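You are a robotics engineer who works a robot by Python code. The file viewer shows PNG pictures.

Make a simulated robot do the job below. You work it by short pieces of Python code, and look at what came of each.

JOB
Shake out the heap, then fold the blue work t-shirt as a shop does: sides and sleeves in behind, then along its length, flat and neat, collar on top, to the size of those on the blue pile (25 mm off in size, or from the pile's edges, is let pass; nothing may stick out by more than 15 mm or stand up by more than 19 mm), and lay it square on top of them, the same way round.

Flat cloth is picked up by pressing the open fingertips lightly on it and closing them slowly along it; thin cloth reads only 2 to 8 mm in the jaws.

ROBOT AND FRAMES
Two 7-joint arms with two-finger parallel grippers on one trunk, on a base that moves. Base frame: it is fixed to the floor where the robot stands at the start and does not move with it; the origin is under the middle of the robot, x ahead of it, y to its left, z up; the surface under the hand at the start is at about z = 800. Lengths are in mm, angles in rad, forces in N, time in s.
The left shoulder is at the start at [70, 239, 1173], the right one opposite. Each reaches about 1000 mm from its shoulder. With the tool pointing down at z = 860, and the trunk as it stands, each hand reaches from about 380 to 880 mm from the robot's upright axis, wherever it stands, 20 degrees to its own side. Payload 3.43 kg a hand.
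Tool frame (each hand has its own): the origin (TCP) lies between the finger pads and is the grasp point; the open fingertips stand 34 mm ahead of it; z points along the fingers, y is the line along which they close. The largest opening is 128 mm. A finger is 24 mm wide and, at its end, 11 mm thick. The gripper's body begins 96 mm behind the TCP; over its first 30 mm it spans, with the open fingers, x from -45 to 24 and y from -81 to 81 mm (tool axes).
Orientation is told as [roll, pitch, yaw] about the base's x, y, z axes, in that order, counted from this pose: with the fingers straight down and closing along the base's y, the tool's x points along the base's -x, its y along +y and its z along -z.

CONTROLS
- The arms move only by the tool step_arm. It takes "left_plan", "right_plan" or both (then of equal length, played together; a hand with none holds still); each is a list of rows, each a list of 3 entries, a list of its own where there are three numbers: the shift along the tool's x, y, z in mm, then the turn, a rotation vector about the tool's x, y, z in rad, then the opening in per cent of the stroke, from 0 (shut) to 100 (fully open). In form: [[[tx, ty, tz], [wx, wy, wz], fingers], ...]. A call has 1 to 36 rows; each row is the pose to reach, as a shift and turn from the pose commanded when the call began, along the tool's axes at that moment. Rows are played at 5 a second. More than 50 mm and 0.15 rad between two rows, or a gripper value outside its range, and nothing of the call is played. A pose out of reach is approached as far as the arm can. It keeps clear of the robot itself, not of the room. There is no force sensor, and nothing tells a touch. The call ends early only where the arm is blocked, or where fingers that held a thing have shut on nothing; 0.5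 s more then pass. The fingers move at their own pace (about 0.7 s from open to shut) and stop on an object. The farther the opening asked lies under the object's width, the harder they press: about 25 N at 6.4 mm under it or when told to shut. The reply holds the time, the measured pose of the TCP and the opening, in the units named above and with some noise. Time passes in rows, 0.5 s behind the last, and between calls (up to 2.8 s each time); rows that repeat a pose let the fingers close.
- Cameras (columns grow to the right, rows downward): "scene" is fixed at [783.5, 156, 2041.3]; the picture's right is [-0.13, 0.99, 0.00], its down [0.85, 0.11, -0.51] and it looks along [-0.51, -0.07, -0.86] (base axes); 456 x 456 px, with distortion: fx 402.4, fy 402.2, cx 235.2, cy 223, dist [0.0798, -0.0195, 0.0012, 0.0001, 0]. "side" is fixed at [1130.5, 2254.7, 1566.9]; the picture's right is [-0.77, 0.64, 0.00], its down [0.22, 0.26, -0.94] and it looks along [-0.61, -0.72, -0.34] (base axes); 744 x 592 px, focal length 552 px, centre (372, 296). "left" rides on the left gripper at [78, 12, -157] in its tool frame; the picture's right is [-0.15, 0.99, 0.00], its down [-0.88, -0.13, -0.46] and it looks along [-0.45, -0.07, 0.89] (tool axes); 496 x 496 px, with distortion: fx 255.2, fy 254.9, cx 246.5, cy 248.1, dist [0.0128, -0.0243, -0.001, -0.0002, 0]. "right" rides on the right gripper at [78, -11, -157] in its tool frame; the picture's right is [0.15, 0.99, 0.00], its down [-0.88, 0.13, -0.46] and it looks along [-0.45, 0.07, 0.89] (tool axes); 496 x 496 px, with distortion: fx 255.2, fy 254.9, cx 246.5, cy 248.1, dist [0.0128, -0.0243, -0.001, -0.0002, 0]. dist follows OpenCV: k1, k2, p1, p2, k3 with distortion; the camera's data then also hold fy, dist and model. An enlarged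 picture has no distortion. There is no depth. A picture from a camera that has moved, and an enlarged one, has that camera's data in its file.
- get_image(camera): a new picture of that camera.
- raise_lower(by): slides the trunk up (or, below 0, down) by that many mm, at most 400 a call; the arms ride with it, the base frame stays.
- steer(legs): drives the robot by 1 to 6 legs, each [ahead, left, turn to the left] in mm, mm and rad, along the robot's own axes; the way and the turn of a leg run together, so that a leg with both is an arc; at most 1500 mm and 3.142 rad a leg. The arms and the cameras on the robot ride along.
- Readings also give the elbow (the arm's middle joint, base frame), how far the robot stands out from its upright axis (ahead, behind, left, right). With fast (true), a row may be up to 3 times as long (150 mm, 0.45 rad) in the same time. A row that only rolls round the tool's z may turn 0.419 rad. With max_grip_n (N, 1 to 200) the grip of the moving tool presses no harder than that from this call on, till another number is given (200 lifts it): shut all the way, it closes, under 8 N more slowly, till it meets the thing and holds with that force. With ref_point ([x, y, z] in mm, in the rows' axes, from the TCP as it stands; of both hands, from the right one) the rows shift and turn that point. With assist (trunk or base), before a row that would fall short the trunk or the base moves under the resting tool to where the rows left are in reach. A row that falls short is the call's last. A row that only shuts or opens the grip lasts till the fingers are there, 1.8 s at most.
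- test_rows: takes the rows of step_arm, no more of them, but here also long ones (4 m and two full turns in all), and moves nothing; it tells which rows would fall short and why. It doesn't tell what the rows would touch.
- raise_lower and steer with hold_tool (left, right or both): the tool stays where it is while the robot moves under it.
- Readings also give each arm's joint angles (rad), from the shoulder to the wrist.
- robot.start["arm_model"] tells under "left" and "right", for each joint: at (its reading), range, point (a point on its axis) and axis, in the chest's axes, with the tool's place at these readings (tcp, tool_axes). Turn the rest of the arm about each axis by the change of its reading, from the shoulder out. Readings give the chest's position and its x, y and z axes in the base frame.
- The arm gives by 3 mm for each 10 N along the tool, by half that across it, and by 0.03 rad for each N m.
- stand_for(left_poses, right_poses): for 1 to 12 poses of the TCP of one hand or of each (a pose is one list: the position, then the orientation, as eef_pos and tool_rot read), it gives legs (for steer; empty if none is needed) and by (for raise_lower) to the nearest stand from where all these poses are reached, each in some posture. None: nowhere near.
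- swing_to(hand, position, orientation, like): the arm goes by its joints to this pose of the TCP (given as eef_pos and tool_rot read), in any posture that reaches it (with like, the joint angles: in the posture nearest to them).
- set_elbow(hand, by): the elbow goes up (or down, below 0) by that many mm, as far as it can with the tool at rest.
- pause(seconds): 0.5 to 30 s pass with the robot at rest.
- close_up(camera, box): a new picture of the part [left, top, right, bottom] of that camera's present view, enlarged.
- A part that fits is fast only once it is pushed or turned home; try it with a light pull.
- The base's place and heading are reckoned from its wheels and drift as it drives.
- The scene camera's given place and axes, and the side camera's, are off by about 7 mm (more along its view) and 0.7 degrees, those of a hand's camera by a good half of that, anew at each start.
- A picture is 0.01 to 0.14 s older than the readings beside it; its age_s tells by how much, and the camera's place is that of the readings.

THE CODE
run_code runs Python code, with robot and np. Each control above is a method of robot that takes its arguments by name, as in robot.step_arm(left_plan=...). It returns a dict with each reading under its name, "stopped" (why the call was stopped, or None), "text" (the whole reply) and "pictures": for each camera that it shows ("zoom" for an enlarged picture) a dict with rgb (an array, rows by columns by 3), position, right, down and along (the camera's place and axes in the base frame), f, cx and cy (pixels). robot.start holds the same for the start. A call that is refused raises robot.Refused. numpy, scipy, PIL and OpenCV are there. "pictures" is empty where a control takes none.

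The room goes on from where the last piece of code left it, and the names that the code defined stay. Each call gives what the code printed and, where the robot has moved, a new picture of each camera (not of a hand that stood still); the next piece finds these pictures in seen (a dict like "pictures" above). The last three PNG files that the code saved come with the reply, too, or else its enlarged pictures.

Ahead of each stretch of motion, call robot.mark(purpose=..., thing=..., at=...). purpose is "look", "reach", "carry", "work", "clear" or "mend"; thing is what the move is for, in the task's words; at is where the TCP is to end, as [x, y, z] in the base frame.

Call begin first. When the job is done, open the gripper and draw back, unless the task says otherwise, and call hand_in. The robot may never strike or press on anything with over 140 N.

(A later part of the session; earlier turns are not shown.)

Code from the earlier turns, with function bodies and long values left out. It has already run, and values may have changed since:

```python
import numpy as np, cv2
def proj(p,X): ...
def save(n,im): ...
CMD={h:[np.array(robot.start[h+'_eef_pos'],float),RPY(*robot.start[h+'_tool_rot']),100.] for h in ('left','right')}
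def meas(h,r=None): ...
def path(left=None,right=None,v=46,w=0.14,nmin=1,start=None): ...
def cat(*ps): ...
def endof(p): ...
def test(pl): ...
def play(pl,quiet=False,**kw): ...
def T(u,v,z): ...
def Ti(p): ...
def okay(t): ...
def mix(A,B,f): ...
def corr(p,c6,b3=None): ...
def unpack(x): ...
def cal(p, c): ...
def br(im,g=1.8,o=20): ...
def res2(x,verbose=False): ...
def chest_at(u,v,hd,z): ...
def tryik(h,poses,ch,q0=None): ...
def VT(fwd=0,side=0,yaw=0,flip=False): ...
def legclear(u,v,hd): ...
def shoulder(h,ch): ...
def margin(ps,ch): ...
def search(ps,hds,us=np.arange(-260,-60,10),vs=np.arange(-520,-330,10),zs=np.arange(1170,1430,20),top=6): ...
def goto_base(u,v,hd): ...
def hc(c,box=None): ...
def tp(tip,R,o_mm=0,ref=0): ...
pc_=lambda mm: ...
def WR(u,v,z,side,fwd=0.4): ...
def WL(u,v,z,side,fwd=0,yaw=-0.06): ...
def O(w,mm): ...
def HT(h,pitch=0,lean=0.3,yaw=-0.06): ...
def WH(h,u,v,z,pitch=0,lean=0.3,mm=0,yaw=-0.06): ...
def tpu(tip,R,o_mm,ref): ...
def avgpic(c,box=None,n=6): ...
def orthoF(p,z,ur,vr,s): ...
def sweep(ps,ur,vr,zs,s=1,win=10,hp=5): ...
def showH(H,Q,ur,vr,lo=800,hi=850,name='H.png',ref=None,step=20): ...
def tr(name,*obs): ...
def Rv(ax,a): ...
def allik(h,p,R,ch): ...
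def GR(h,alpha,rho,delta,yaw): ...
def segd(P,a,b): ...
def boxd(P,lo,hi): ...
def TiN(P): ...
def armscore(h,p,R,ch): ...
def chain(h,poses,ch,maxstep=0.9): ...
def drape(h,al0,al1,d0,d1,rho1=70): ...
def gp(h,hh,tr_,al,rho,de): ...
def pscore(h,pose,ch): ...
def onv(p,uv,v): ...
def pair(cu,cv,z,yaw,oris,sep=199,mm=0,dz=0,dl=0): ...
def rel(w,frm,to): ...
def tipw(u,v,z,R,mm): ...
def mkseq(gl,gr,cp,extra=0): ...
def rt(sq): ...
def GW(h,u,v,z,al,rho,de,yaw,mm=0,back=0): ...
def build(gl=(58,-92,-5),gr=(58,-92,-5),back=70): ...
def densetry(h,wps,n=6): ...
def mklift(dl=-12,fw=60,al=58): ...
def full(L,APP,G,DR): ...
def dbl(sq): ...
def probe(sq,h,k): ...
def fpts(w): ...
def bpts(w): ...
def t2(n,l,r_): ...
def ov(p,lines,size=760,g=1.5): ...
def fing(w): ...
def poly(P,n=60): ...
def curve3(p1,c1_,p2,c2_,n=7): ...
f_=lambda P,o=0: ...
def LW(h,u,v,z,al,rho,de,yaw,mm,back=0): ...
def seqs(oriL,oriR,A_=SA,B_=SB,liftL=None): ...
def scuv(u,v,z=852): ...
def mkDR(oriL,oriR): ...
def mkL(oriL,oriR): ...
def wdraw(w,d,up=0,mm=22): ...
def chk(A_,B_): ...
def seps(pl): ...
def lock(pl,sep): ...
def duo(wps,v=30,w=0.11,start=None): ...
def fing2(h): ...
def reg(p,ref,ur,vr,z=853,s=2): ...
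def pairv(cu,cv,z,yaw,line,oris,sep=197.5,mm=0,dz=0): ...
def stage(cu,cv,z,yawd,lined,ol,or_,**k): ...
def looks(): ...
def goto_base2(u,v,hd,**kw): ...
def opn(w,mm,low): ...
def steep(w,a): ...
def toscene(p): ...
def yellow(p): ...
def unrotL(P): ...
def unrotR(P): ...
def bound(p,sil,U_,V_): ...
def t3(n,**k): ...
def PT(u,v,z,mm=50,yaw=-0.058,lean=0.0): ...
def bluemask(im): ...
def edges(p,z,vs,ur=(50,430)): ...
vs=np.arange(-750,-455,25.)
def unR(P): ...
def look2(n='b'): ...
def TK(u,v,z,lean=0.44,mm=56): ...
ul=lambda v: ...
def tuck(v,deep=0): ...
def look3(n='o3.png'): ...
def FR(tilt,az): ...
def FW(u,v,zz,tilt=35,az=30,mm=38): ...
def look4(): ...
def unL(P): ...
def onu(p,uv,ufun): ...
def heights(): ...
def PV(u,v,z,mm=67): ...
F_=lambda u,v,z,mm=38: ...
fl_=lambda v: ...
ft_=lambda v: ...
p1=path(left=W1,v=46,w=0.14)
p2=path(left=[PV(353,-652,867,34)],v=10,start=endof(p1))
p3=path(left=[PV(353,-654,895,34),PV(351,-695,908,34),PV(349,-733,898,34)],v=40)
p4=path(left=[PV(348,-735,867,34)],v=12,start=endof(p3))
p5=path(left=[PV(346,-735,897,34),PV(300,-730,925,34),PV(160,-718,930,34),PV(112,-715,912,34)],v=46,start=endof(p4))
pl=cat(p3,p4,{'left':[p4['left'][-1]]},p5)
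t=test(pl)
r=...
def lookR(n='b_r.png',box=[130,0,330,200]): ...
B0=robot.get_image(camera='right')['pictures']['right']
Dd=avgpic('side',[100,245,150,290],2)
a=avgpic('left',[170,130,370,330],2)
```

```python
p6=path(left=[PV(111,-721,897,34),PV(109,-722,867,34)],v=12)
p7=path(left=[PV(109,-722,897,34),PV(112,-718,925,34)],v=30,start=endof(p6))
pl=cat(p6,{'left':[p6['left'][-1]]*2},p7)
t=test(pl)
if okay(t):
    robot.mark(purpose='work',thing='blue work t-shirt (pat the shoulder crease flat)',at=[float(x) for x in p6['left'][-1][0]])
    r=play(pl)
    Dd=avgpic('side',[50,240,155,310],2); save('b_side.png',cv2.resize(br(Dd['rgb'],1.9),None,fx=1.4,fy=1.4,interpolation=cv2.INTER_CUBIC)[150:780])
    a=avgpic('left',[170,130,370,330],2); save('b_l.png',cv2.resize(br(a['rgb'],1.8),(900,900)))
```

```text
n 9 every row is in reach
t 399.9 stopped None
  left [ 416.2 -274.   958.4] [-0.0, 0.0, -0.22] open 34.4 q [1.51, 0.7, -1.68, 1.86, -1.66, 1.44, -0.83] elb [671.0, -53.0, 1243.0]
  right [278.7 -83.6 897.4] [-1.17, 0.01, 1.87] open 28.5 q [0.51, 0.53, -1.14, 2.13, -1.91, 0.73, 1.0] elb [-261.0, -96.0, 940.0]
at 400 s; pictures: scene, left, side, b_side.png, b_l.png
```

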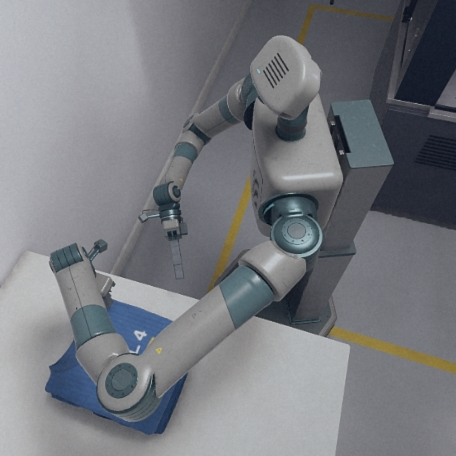

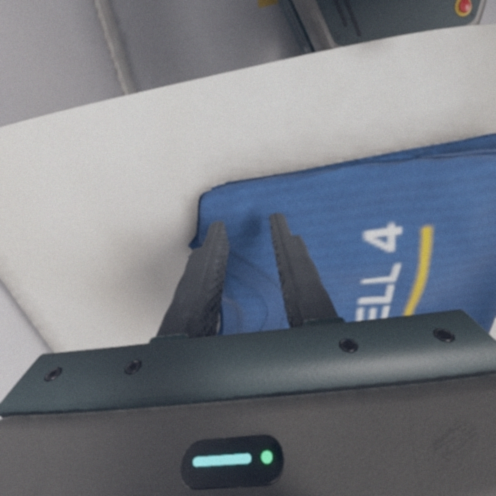

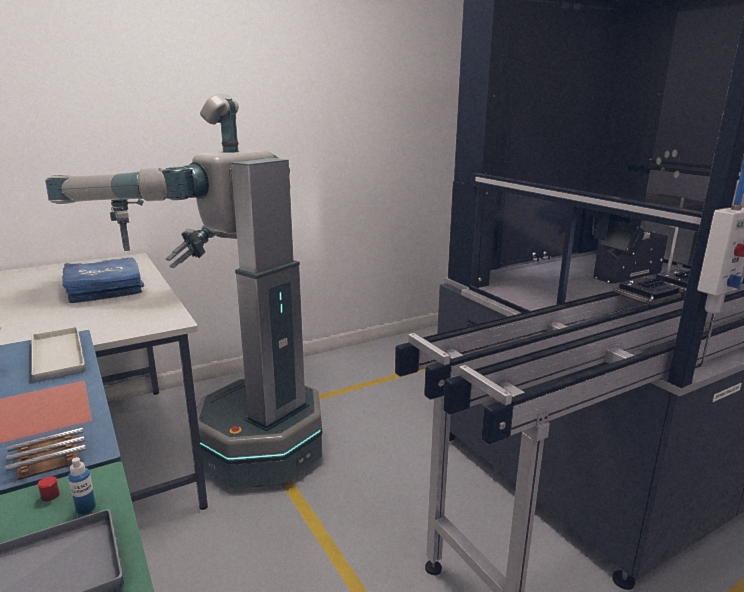

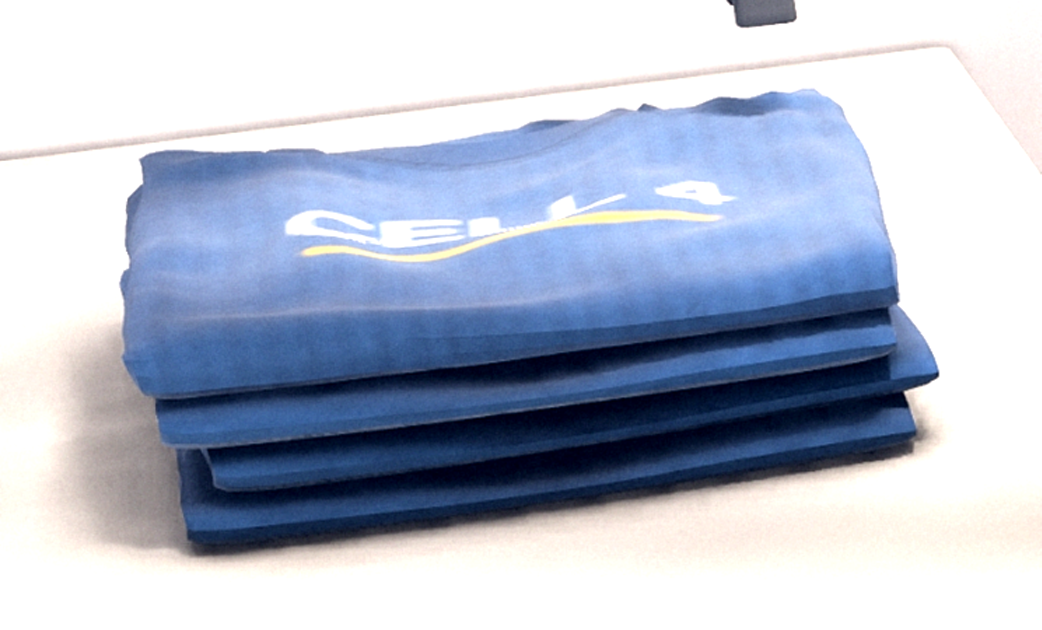

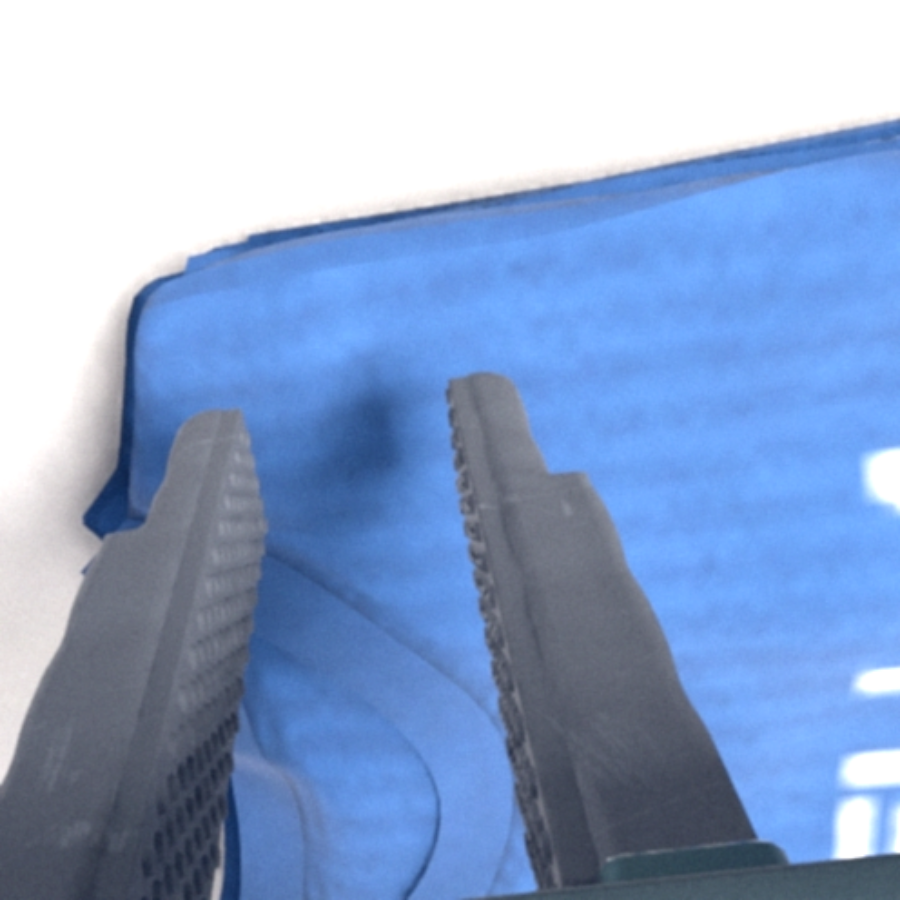

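```python
S1=avgpic('side',[55,250,105,295],3); save('s1.png',cv2.resize(br(S1['rgb'],1.8),None,fx=1.4,fy=1.4,interpolation=cv2.INTER_CUBIC)); print(S1['rgb'].shape)
B=avgpic('right',[130,0,290,160],3); save('b_r.png',cv2.resize(np.rot90(br(B['rgb'],1.8),-1),(1100,1100),interpolation=cv2.INTER_CUBIC)[:850]); print(B['rgb'].shape, np.round(Ti(B['position'])+[6,3,0]), np.round(Ti(S1['position'])))
```

```text
(592, 744, 3)
(496, 496, 3) [-147. -688.  972.] [ 394. 1889. 1565.]
at 400 s; pictures: s1.png, b_r.png
```

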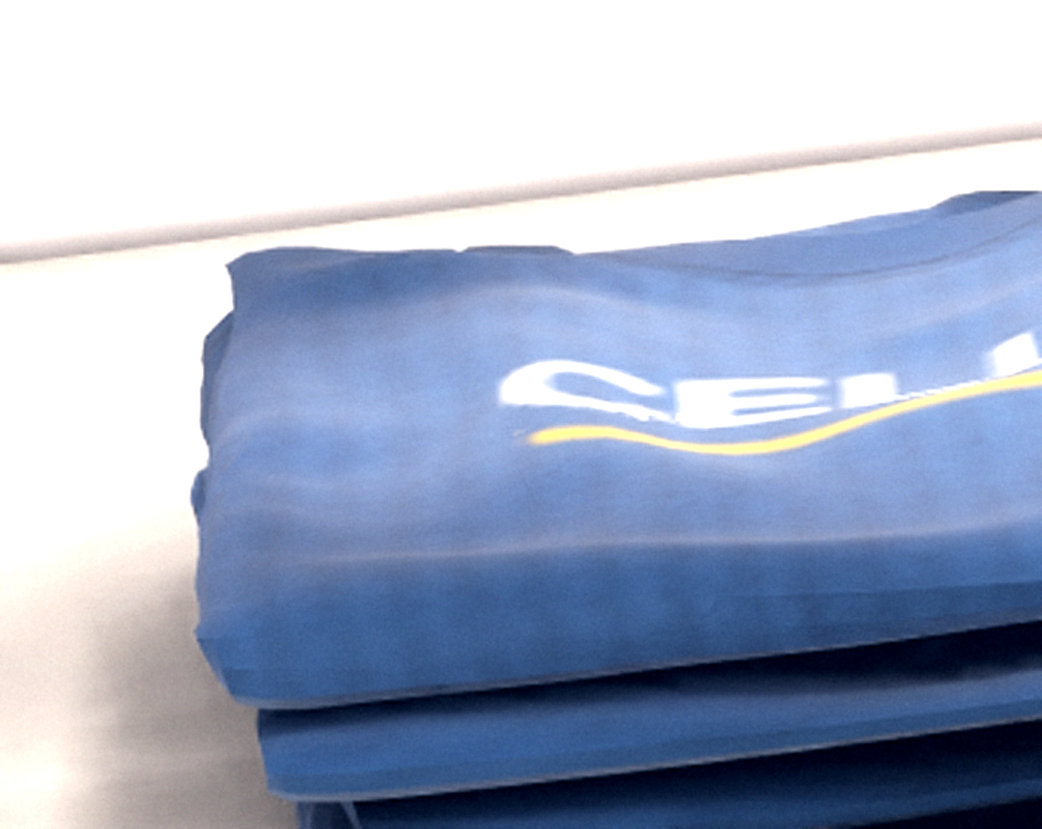

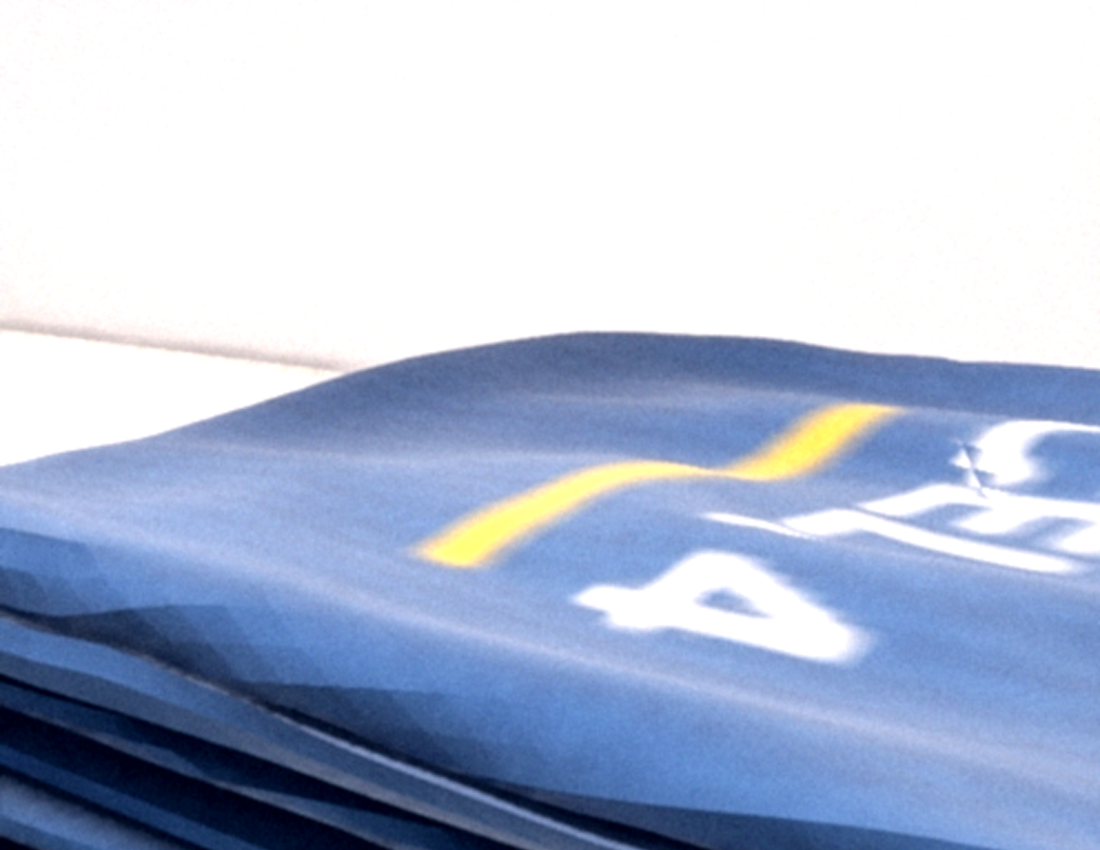

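```python
P=unR([(150,437),(300,385),(450,348),(600,332),(780,340),(900,356),(1000,362),(1090,370)])
for uu in (300,350,370): print(uu,onu(B,P,lambda v:uu+0*v))
for x,y in [(232,263),(270,247),(350,251),(440,250),(520,246),(600,252),(750,238),(900,210),(1000,191)]:
    print((x,y),[np.round(onv(S1,(x/1.4,y/1.4),vv)).tolist() for vv in (-745,-775)])
```

```text
300 [[300.0, -409.0, 859.0], [300.0, -450.0, 879.0], [300.0, -485.0, 892.0], [300.0, -517.0, 899.0], [300.0, -551.0, 901.0], [300.0, -571.0, 900.0], [300.0, -587.0, 901.0], [300.0, -600.0, 901.0]]
350 [[350.0, -378.0, 847.0], [350.0, -423.0, 869.0], [350.0, -462.0, 883.0], [350.0, -497.0, 891.0], [350.0, -535.0, 893.0], [350.0, -558.0, 892.0], [350.0, -576.0, 893.0], [350.0, -591.0, 893.0]]
370 [[351.0, -377.0, 846.0], [370.0, -412.0, 864.0], [370.0, -453.0, 880.0], [370.0, -490.0, 888.0], [370.0, -529.0, 890.0], [370.0, -553.0, 889.0], [370.0, -571.0, 889.0], [370.0, -587.0, 889.0]]
(232, 263) [[362.0, -745.0, 881.0], [362.0, -775.0, 874.0]]
(270, 247) [[354.0, -745.0, 884.0], [354.0, -775.0, 876.0]]
(350, 251) [[338.0, -745.0, 880.0], [337.0, -775.0, 873.0]]
(440, 250) [[320.0, -745.0, 878.0], [319.0, -775.0, 870.0]]
(520, 246) [[303.0, -745.0, 876.0], [302.0, -775.0, 868.0]]
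(600, 252) [[286.0, -745.0, 872.0], [285.0, -775.0, 864.0]]
(750, 238) [[254.0, -745.0, 871.0], [253.0, -775.0, 863.0]]
(900, 210) [[221.0, -745.0, 873.0], [219.0, -775.0, 865.0]]
(1000, 191) [[199.0, -745.0, 874.0], [197.0, -775.0, 866.0]]
at 400 s; pictures: none, as the robot has not moved
```

```python
p8=path(left=[PV(200,-650,935,42),PV(335,-555,930,50),PV(362,-540,905,50)],v=46)
t=test(p8)
if okay(t):
    robot.mark(purpose='reach',thing='blue work t-shirt (far edge near the fold)',at=[float(x) for x in p8['left'][-1][0]])
    r=play(p8)
    B=avgpic('right',[130,0,290,160],3); save('b_r.png',cv2.resize(np.rot90(br(B['rgb'],1.8),-1),(1100,1100),interpolation=cv2.INTER_CUBIC)[:850])
    S1=avgpic('side',[55,250,105,295],3); save('s1.png',cv2.resize(br(S1['rgb'],1.8),None,fx=1.4,fy=1.4,interpolation=cv2.INTER_CUBIC))
    a=avgpic('left',[60,30,440,410],2); save('b_l.png',cv2.resize(br(a['rgb'],1.6),(900,900)))
    Pf=fpts(CMD['left']); Pf=Pf[Pf[:,2]<Pf[:,2].min()+3]; X=np.array([T(*x) for x in Pf]); uv=proj(B,X); print(np.round(Pf+[6,3,0])); print(np.round(np.c_[(495-uv[:,1])*1100/496,uv[:,0]*1100/496]))
    print(np.round(proj(S1,np.array([T(*(x+[6,3,0])) for x in Pf]))*1.4))
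```

```text
n 9 every row is in reach
t 402.5 stopped None
  left [ 692.5 -138.6  938.4] [-0.0, 0.0, -0.23] open 49.0 q [1.43, 1.31, -1.67, 1.88, -1.68, 1.35, -1.42] elb [781.0, 182.0, 1251.0]
  right [279.3 -83.3 897.5] [-1.17, 0.01, 1.87] open 28.5 q [0.51, 0.53, -1.15, 2.11, -1.9, 0.72, 0.97] elb [-262.0, -94.0, 945.0]
[[ 373. -566.  905.]
 [ 349. -564.  905.]
 [ 372. -577.  905.]
 [ 348. -575.  905.]
 [ 375. -516.  905.]
 [ 351. -514.  905.]
 [ 376. -505.  905.]
 [ 352. -503.  905.]]
[[ 997.  287.]
 [ 952.  298.]
 [1060.  291.]
 [1015.  303.]
 [ 744.  268.]
 [ 696.  279.]
 [ 695.  265.]
 [ 646.  275.]]
[[211. 368.]
 [334. 353.]
 [211. 355.]
 [334. 340.]
 [210. 430.]
 [336. 414.]
 [210. 444.]
 [336. 428.]]
at 403 s; pictures: scene, left, side, b_r.png, s1.png, b_l.png
```

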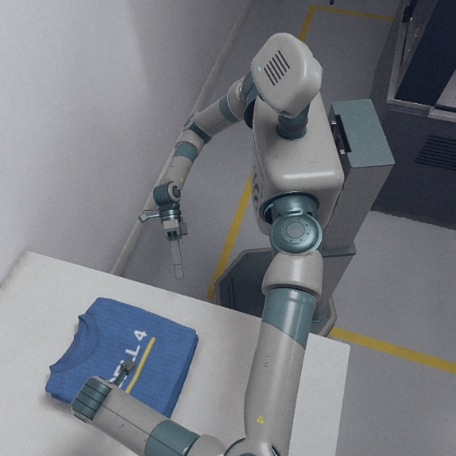

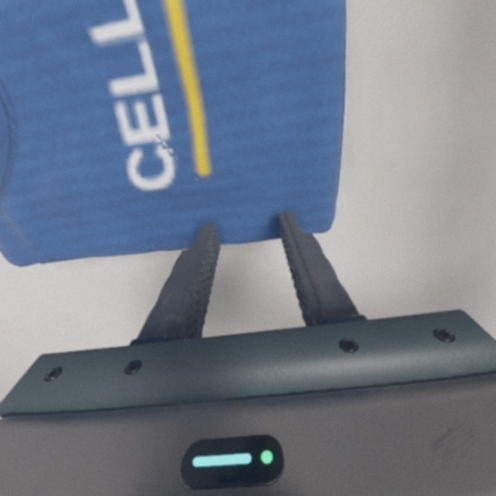

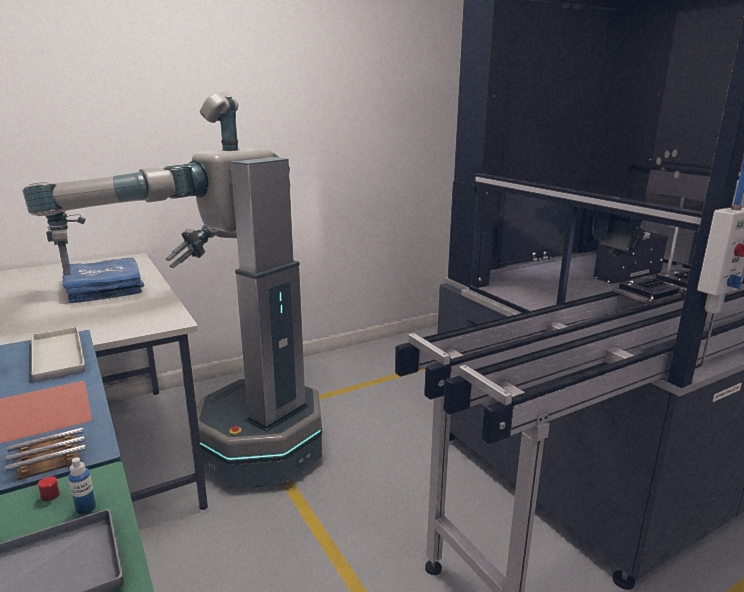

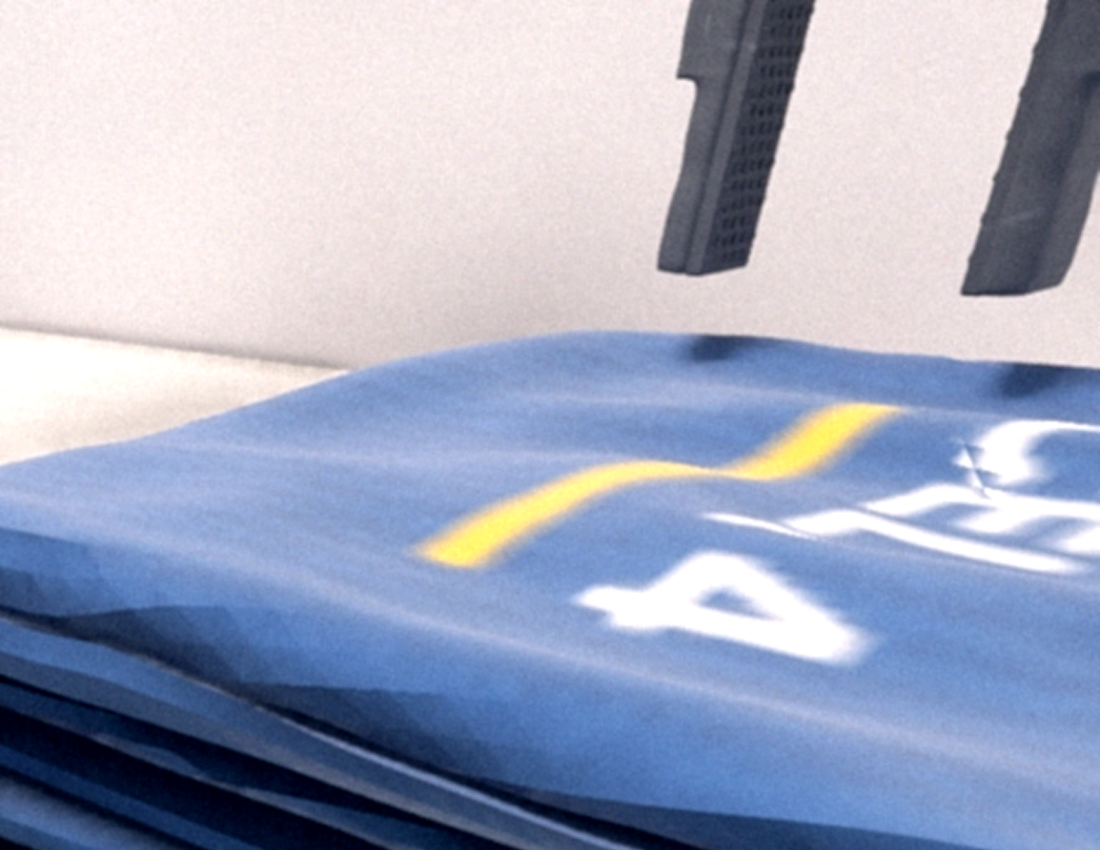

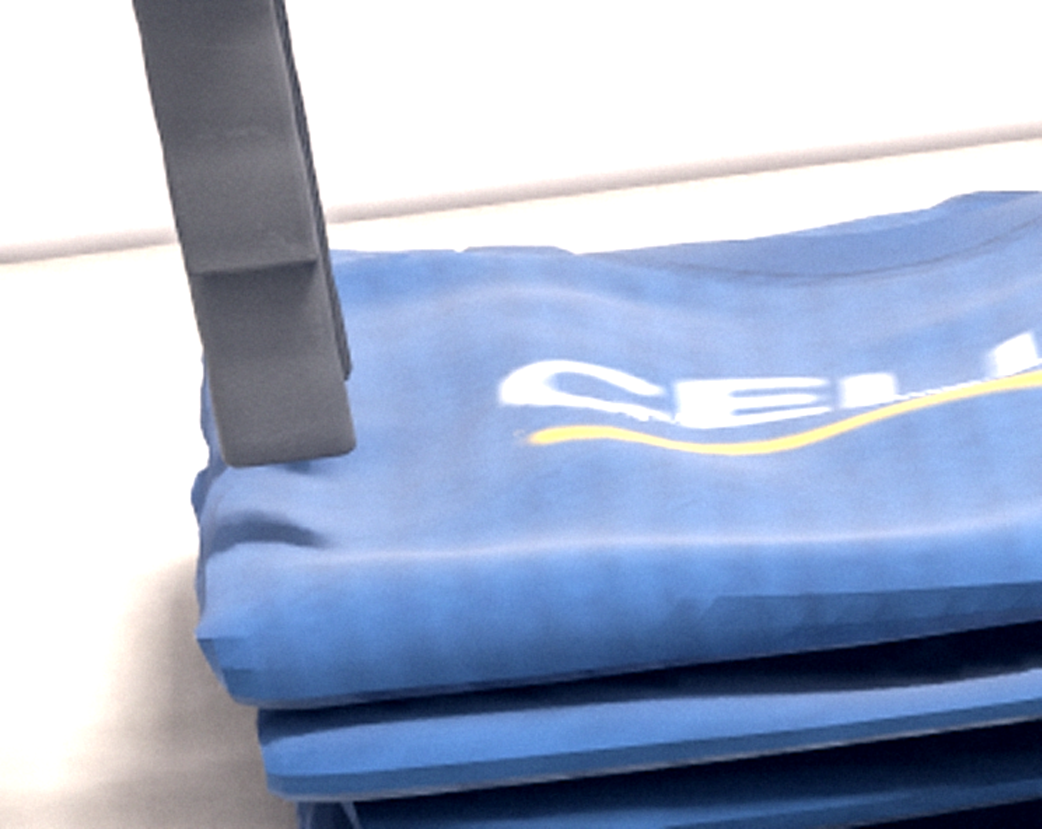

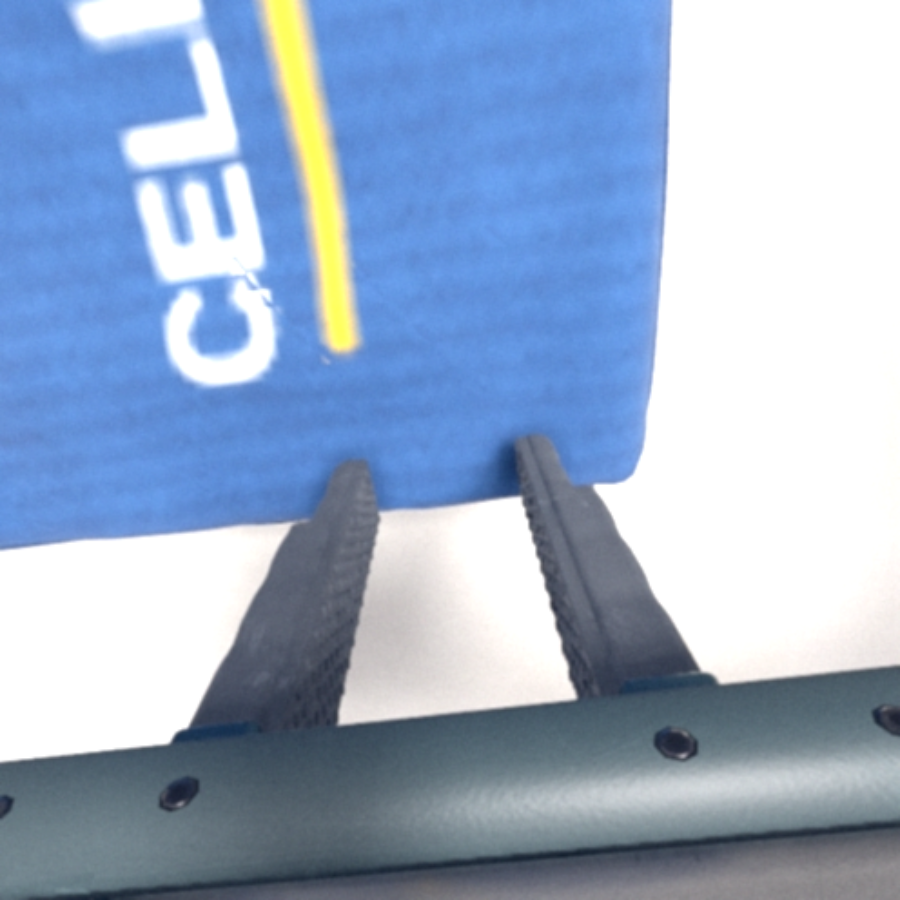

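```python
p9=path(left=[PV(364,-538,892,50),PV(362,-538,867,50)],v=10)
p10=path(left=[PV(362,-538,905,50)],v=20,start=endof(p9))
pl=cat(p9,{'left':[p9['left'][-1]]*3},p10)
t=test(pl)
if okay(t):
    robot.mark(purpose='work',thing='blue work t-shirt (pat its far edge flat)',at=[float(x) for x in p9['left'][-1][0]])
    r=play(pl)
    B=avgpic('right',[130,0,290,160],3); save('b_r.png',cv2.resize(np.rot90(br(B['rgb'],1.8),-1),(1100,1100),interpolation=cv2.INTER_CUBIC)[:850])
    S1=avgpic('side',[55,250,105,295],3); save('s1.png',cv2.resize(br(S1['rgb'],1.8),None,fx=1.4,fy=1.4,interpolation=cv2.INTER_CUBIC))
```

```text
n 10 every row is in reach
t 405.1 stopped None
  left [ 692.1 -137.4  938.6] [-0.0, 0.0, -0.23] open 49.0 q [1.48, 1.31, -1.71, 1.88, -1.67, 1.35, -1.42] elb [781.0, 183.0, 1253.0]
  right [279.3 -83.5 897.5] [-1.17, 0.01, 1.87] open 28.5 q [0.51, 0.53, -1.15, 2.12, -1.9, 0.72, 0.98] elb [-261.0, -95.0, 942.0]
at 405 s; pictures: scene, side, b_r.png, s1.png
```

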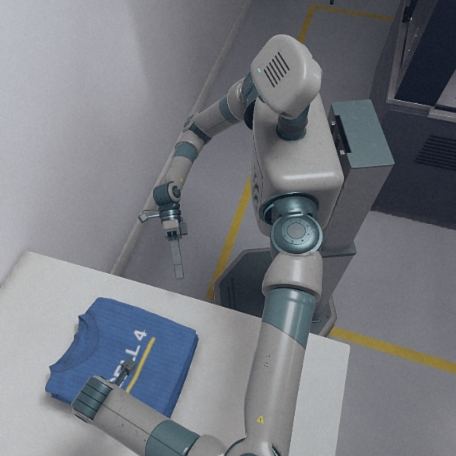

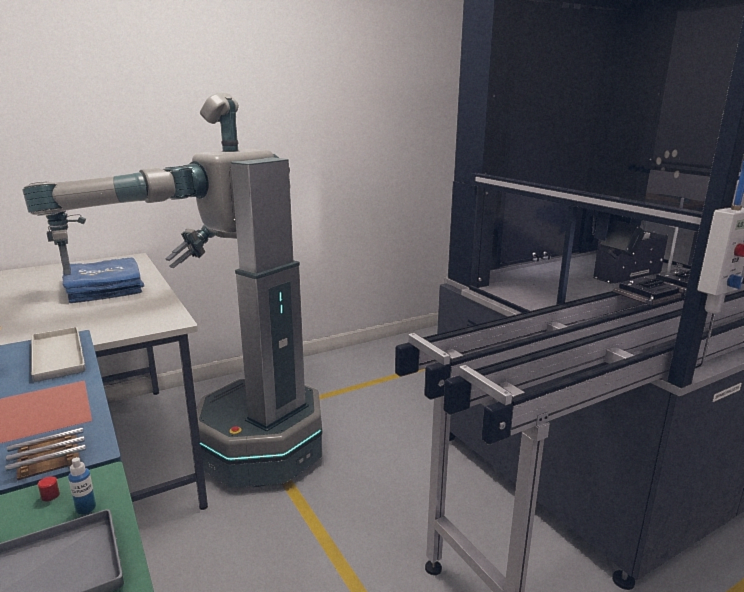

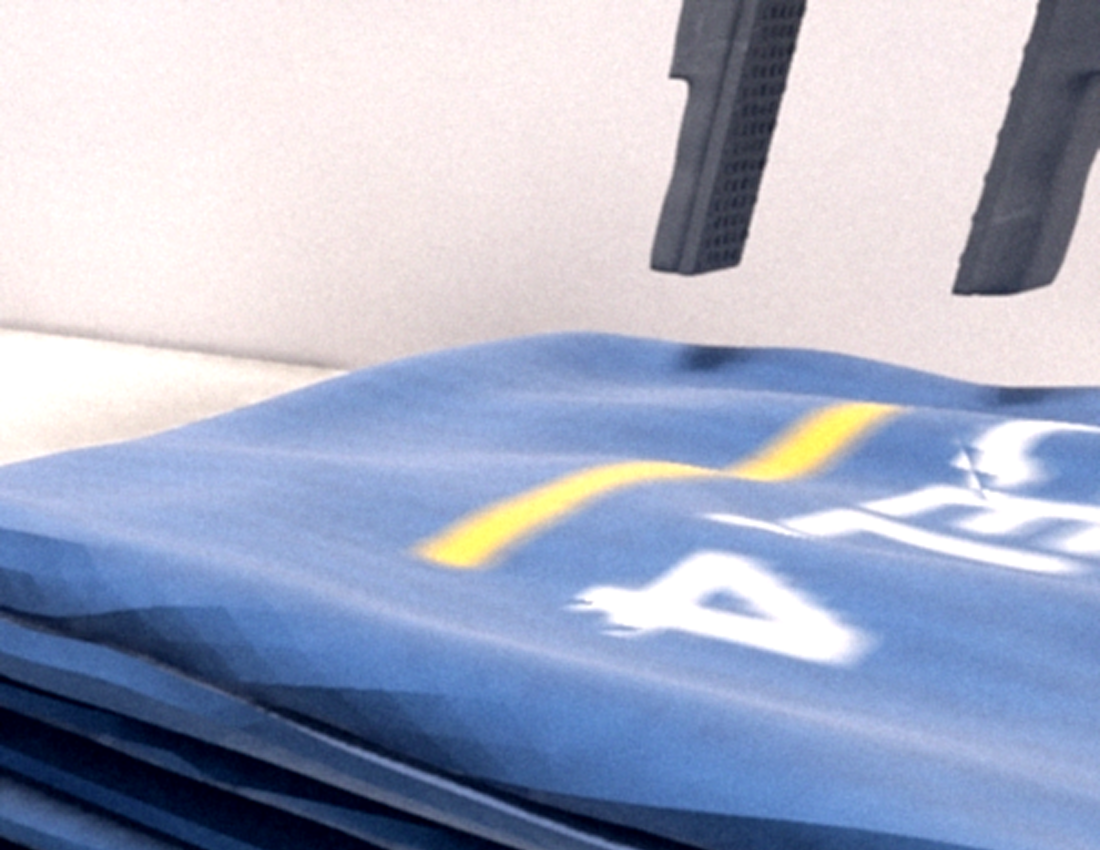

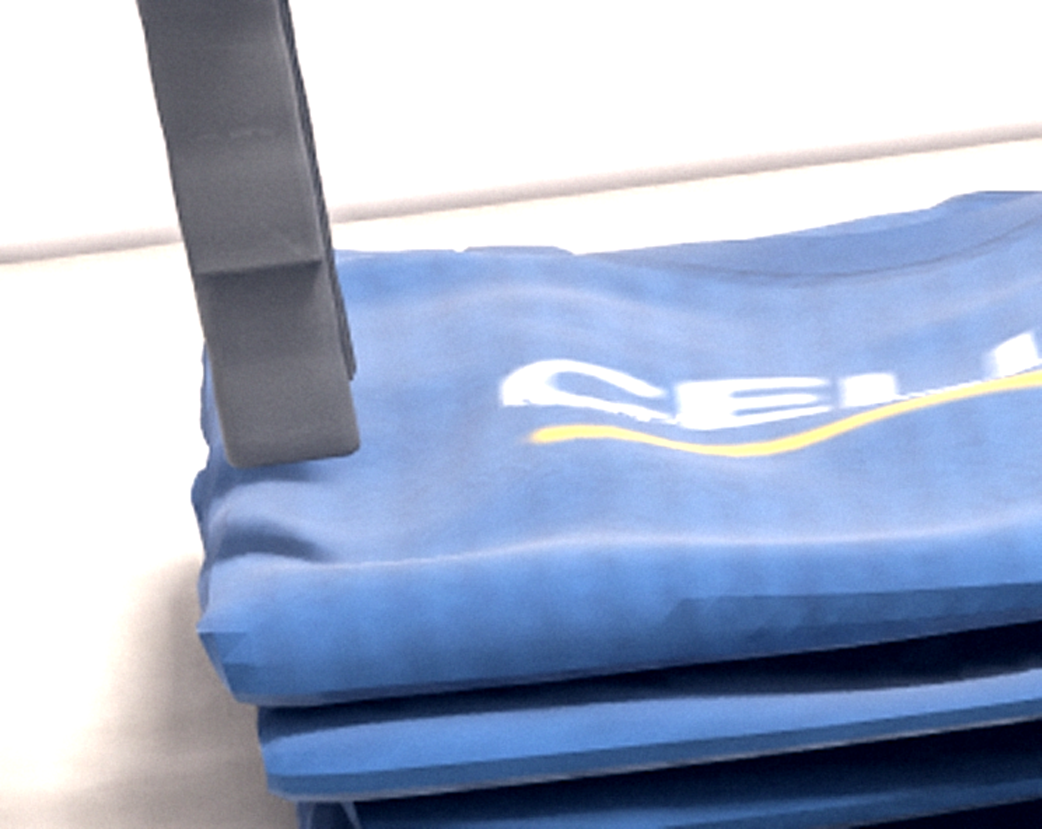

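```python
p9=path(left=[PV(366,-520,902,46),PV(367,-513,890,46),PV(366,-513,867,46)],v=12)
p10=path(left=[PV(366,-513,905,46)],v=20,start=endof(p9))
pl=cat(p9,{'left':[p9['left'][-1]]*3},p10)
t=test(pl)
if okay(t):
    robot.mark(purpose='work',thing='blue work t-shirt (pat the fold corner flat)',at=[float(x) for x in p9['left'][-1][0]])
    r=play(pl)
    B=avgpic('right',[130,0,290,160],3); save('b_r.png',cv2.resize(np.rot90(br(B['rgb'],1.8),-1),(1100,1100),interpolation=cv2.INTER_CUBIC)[:850])
    S1=avgpic('side',[55,250,105,295],3); save('s1.png',cv2.resize(br(S1['rgb'],1.8),None,fx=1.4,fy=1.4,interpolation=cv2.INTER_CUBIC))
```

```text
n 11 every row is in reach
t 407.9 stopped None
  left [ 700.2 -113.4  938.4] [-0.0, 0.0, -0.23] open 46.2 q [1.45, 1.37, -1.69, 1.92, -1.68, 1.35, -1.44] elb [783.0, 209.0, 1253.0]
  right [279.3 -83.4 897.5] [-1.17, 0.01, 1.87] open 28.5 q [0.51, 0.53, -1.15, 2.12, -1.9, 0.72, 0.98] elb [-261.0, -96.0, 942.0]
at 408 s; pictures: scene, left, side, b_r.png, s1.png
```

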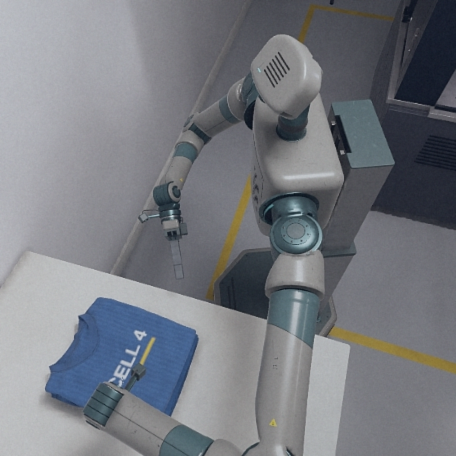

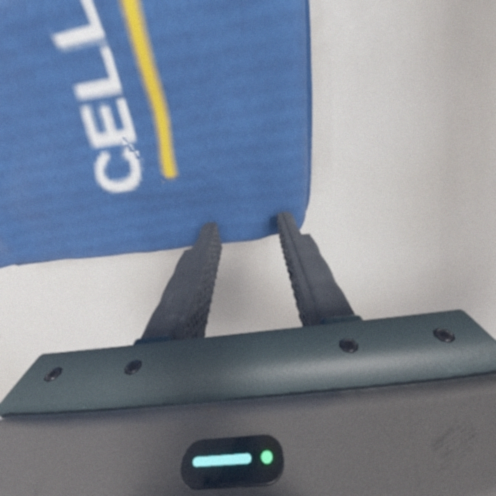

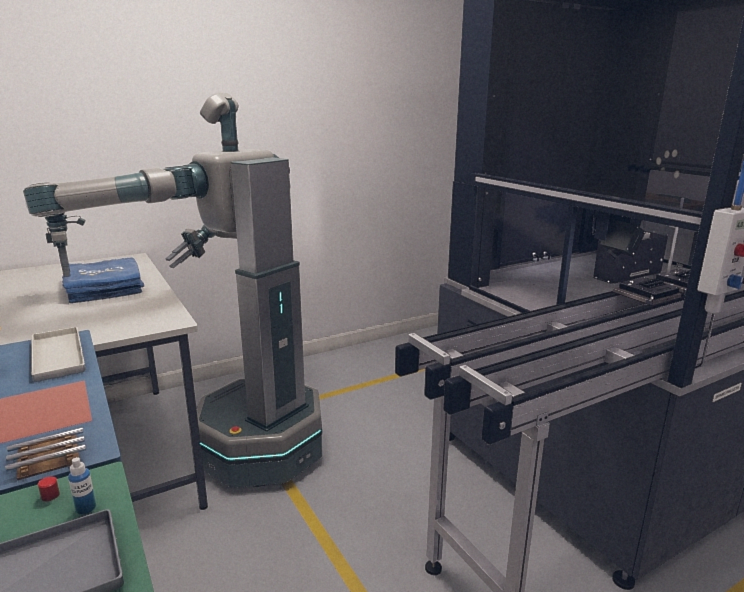

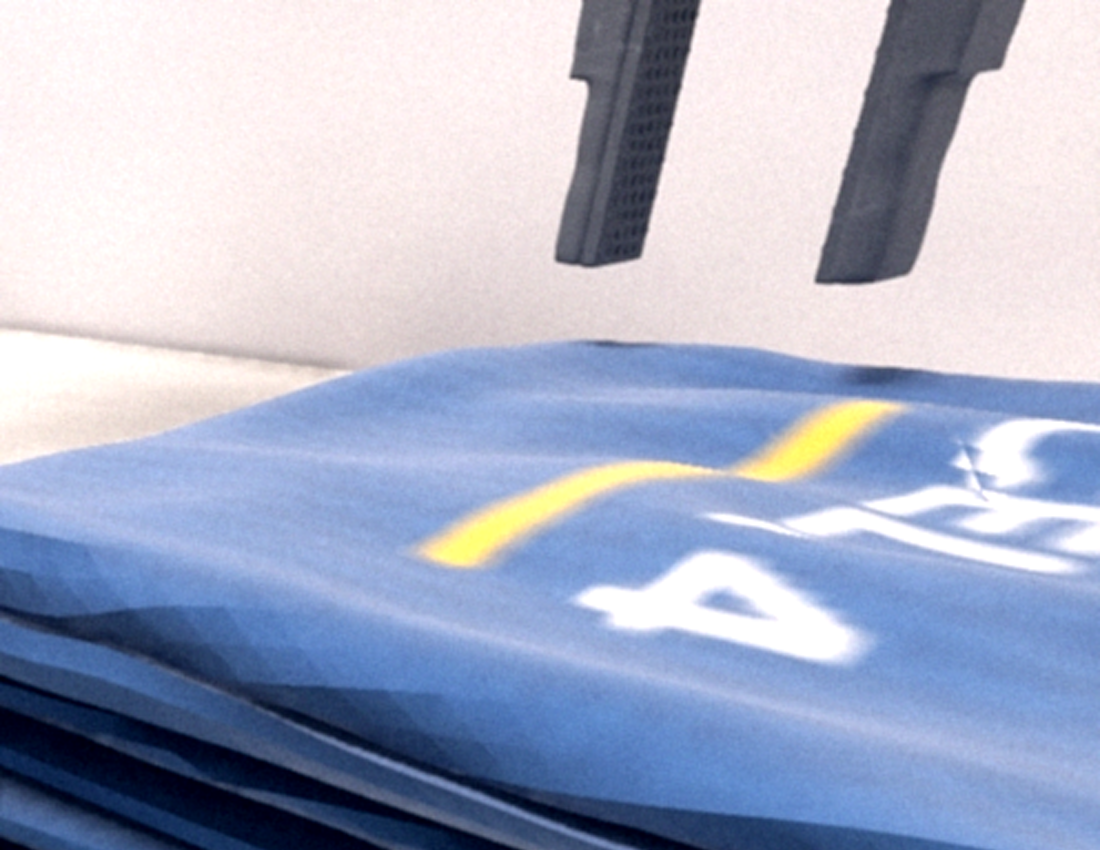

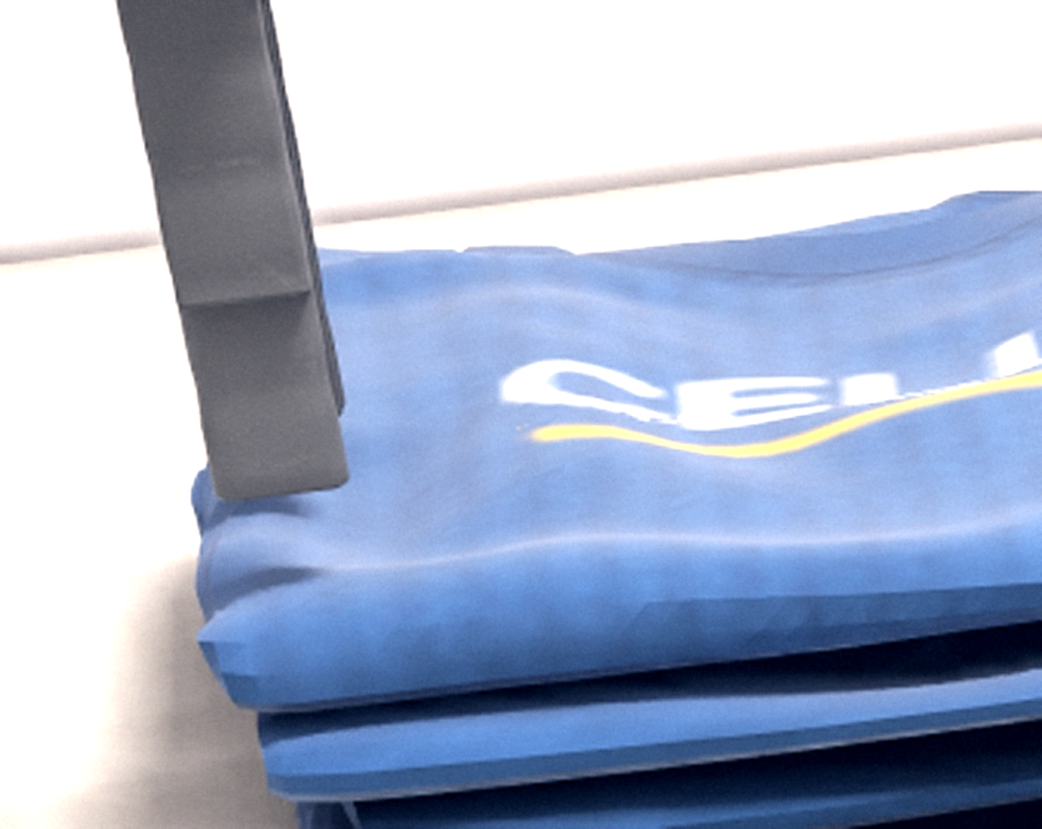

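```python
p11=path(left=[PV(362,-490,945,60),PV(340,-380,985,90),PV(310,-270,1000,100)],v=46)
t=test(p11)
if okay(t):
    robot.mark(purpose='clear',thing='blue work t-shirt',at=[float(x) for x in p11['left'][-1][0]])
    r=play(p11)
    Dd,B=look2()
    d3=look3(); print(np.round(np.c_[vs,edges(d3,866,vs)]))
    for x,y in [(230,560),(350,570),(450,560),(600,540),(800,540),(1000,525)]:
        print((x,y),[np.round(onv(S1,(x/1.4,y/1.4),vv)).tolist() for vv in (-470,-490)])
```

```text
n 8 every row is in reach
t 410.4 stopped None
  left [ 685.1  135.6 1033.9] [-0.0, 0.0, -0.23] open 101.1 q [1.63, 2.03, -1.61, 2.42, -1.58, 1.6, -1.61] elb [713.0, 474.0, 1262.0]
  right [279.4 -83.2 897.7] [-1.17, 0.01, 1.87] open 28.5 q [0.51, 0.53, -1.15, 2.11, -1.9, 0.72, 0.97] elb [-261.0, -95.0, 944.0]
[[-750.   86.  373.]
 [-725.   83.  375.]
 [-700.   84.  376.]
 [-675.   85.  376.]
 [-650.   85.  375.]
 [-625.   86.  380.]
 [-600.   90.  382.]
 [-575.   91.  381.]
 [-550.   94.  384.]
 [-525.   96.  384.]
 [-500.  100.  385.]
 [-475.  101.  387.]]
(230, 560) [[377.0, -470.0, 889.0], [377.0, -490.0, 883.0]]
(350, 570) [[355.0, -470.0, 883.0], [355.0, -490.0, 877.0]]
(450, 560) [[337.0, -470.0, 882.0], [336.0, -490.0, 876.0]]
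(600, 540) [[308.0, -470.0, 882.0], [307.0, -490.0, 876.0]]
(800, 540) [[270.0, -470.0, 875.0], [269.0, -490.0, 869.0]]
(1000, 525) [[231.0, -470.0, 872.0], [229.0, -490.0, 866.0]]
at 410 s; pictures: scene, left, side, b_side.png, b_r.png, o3.png
```

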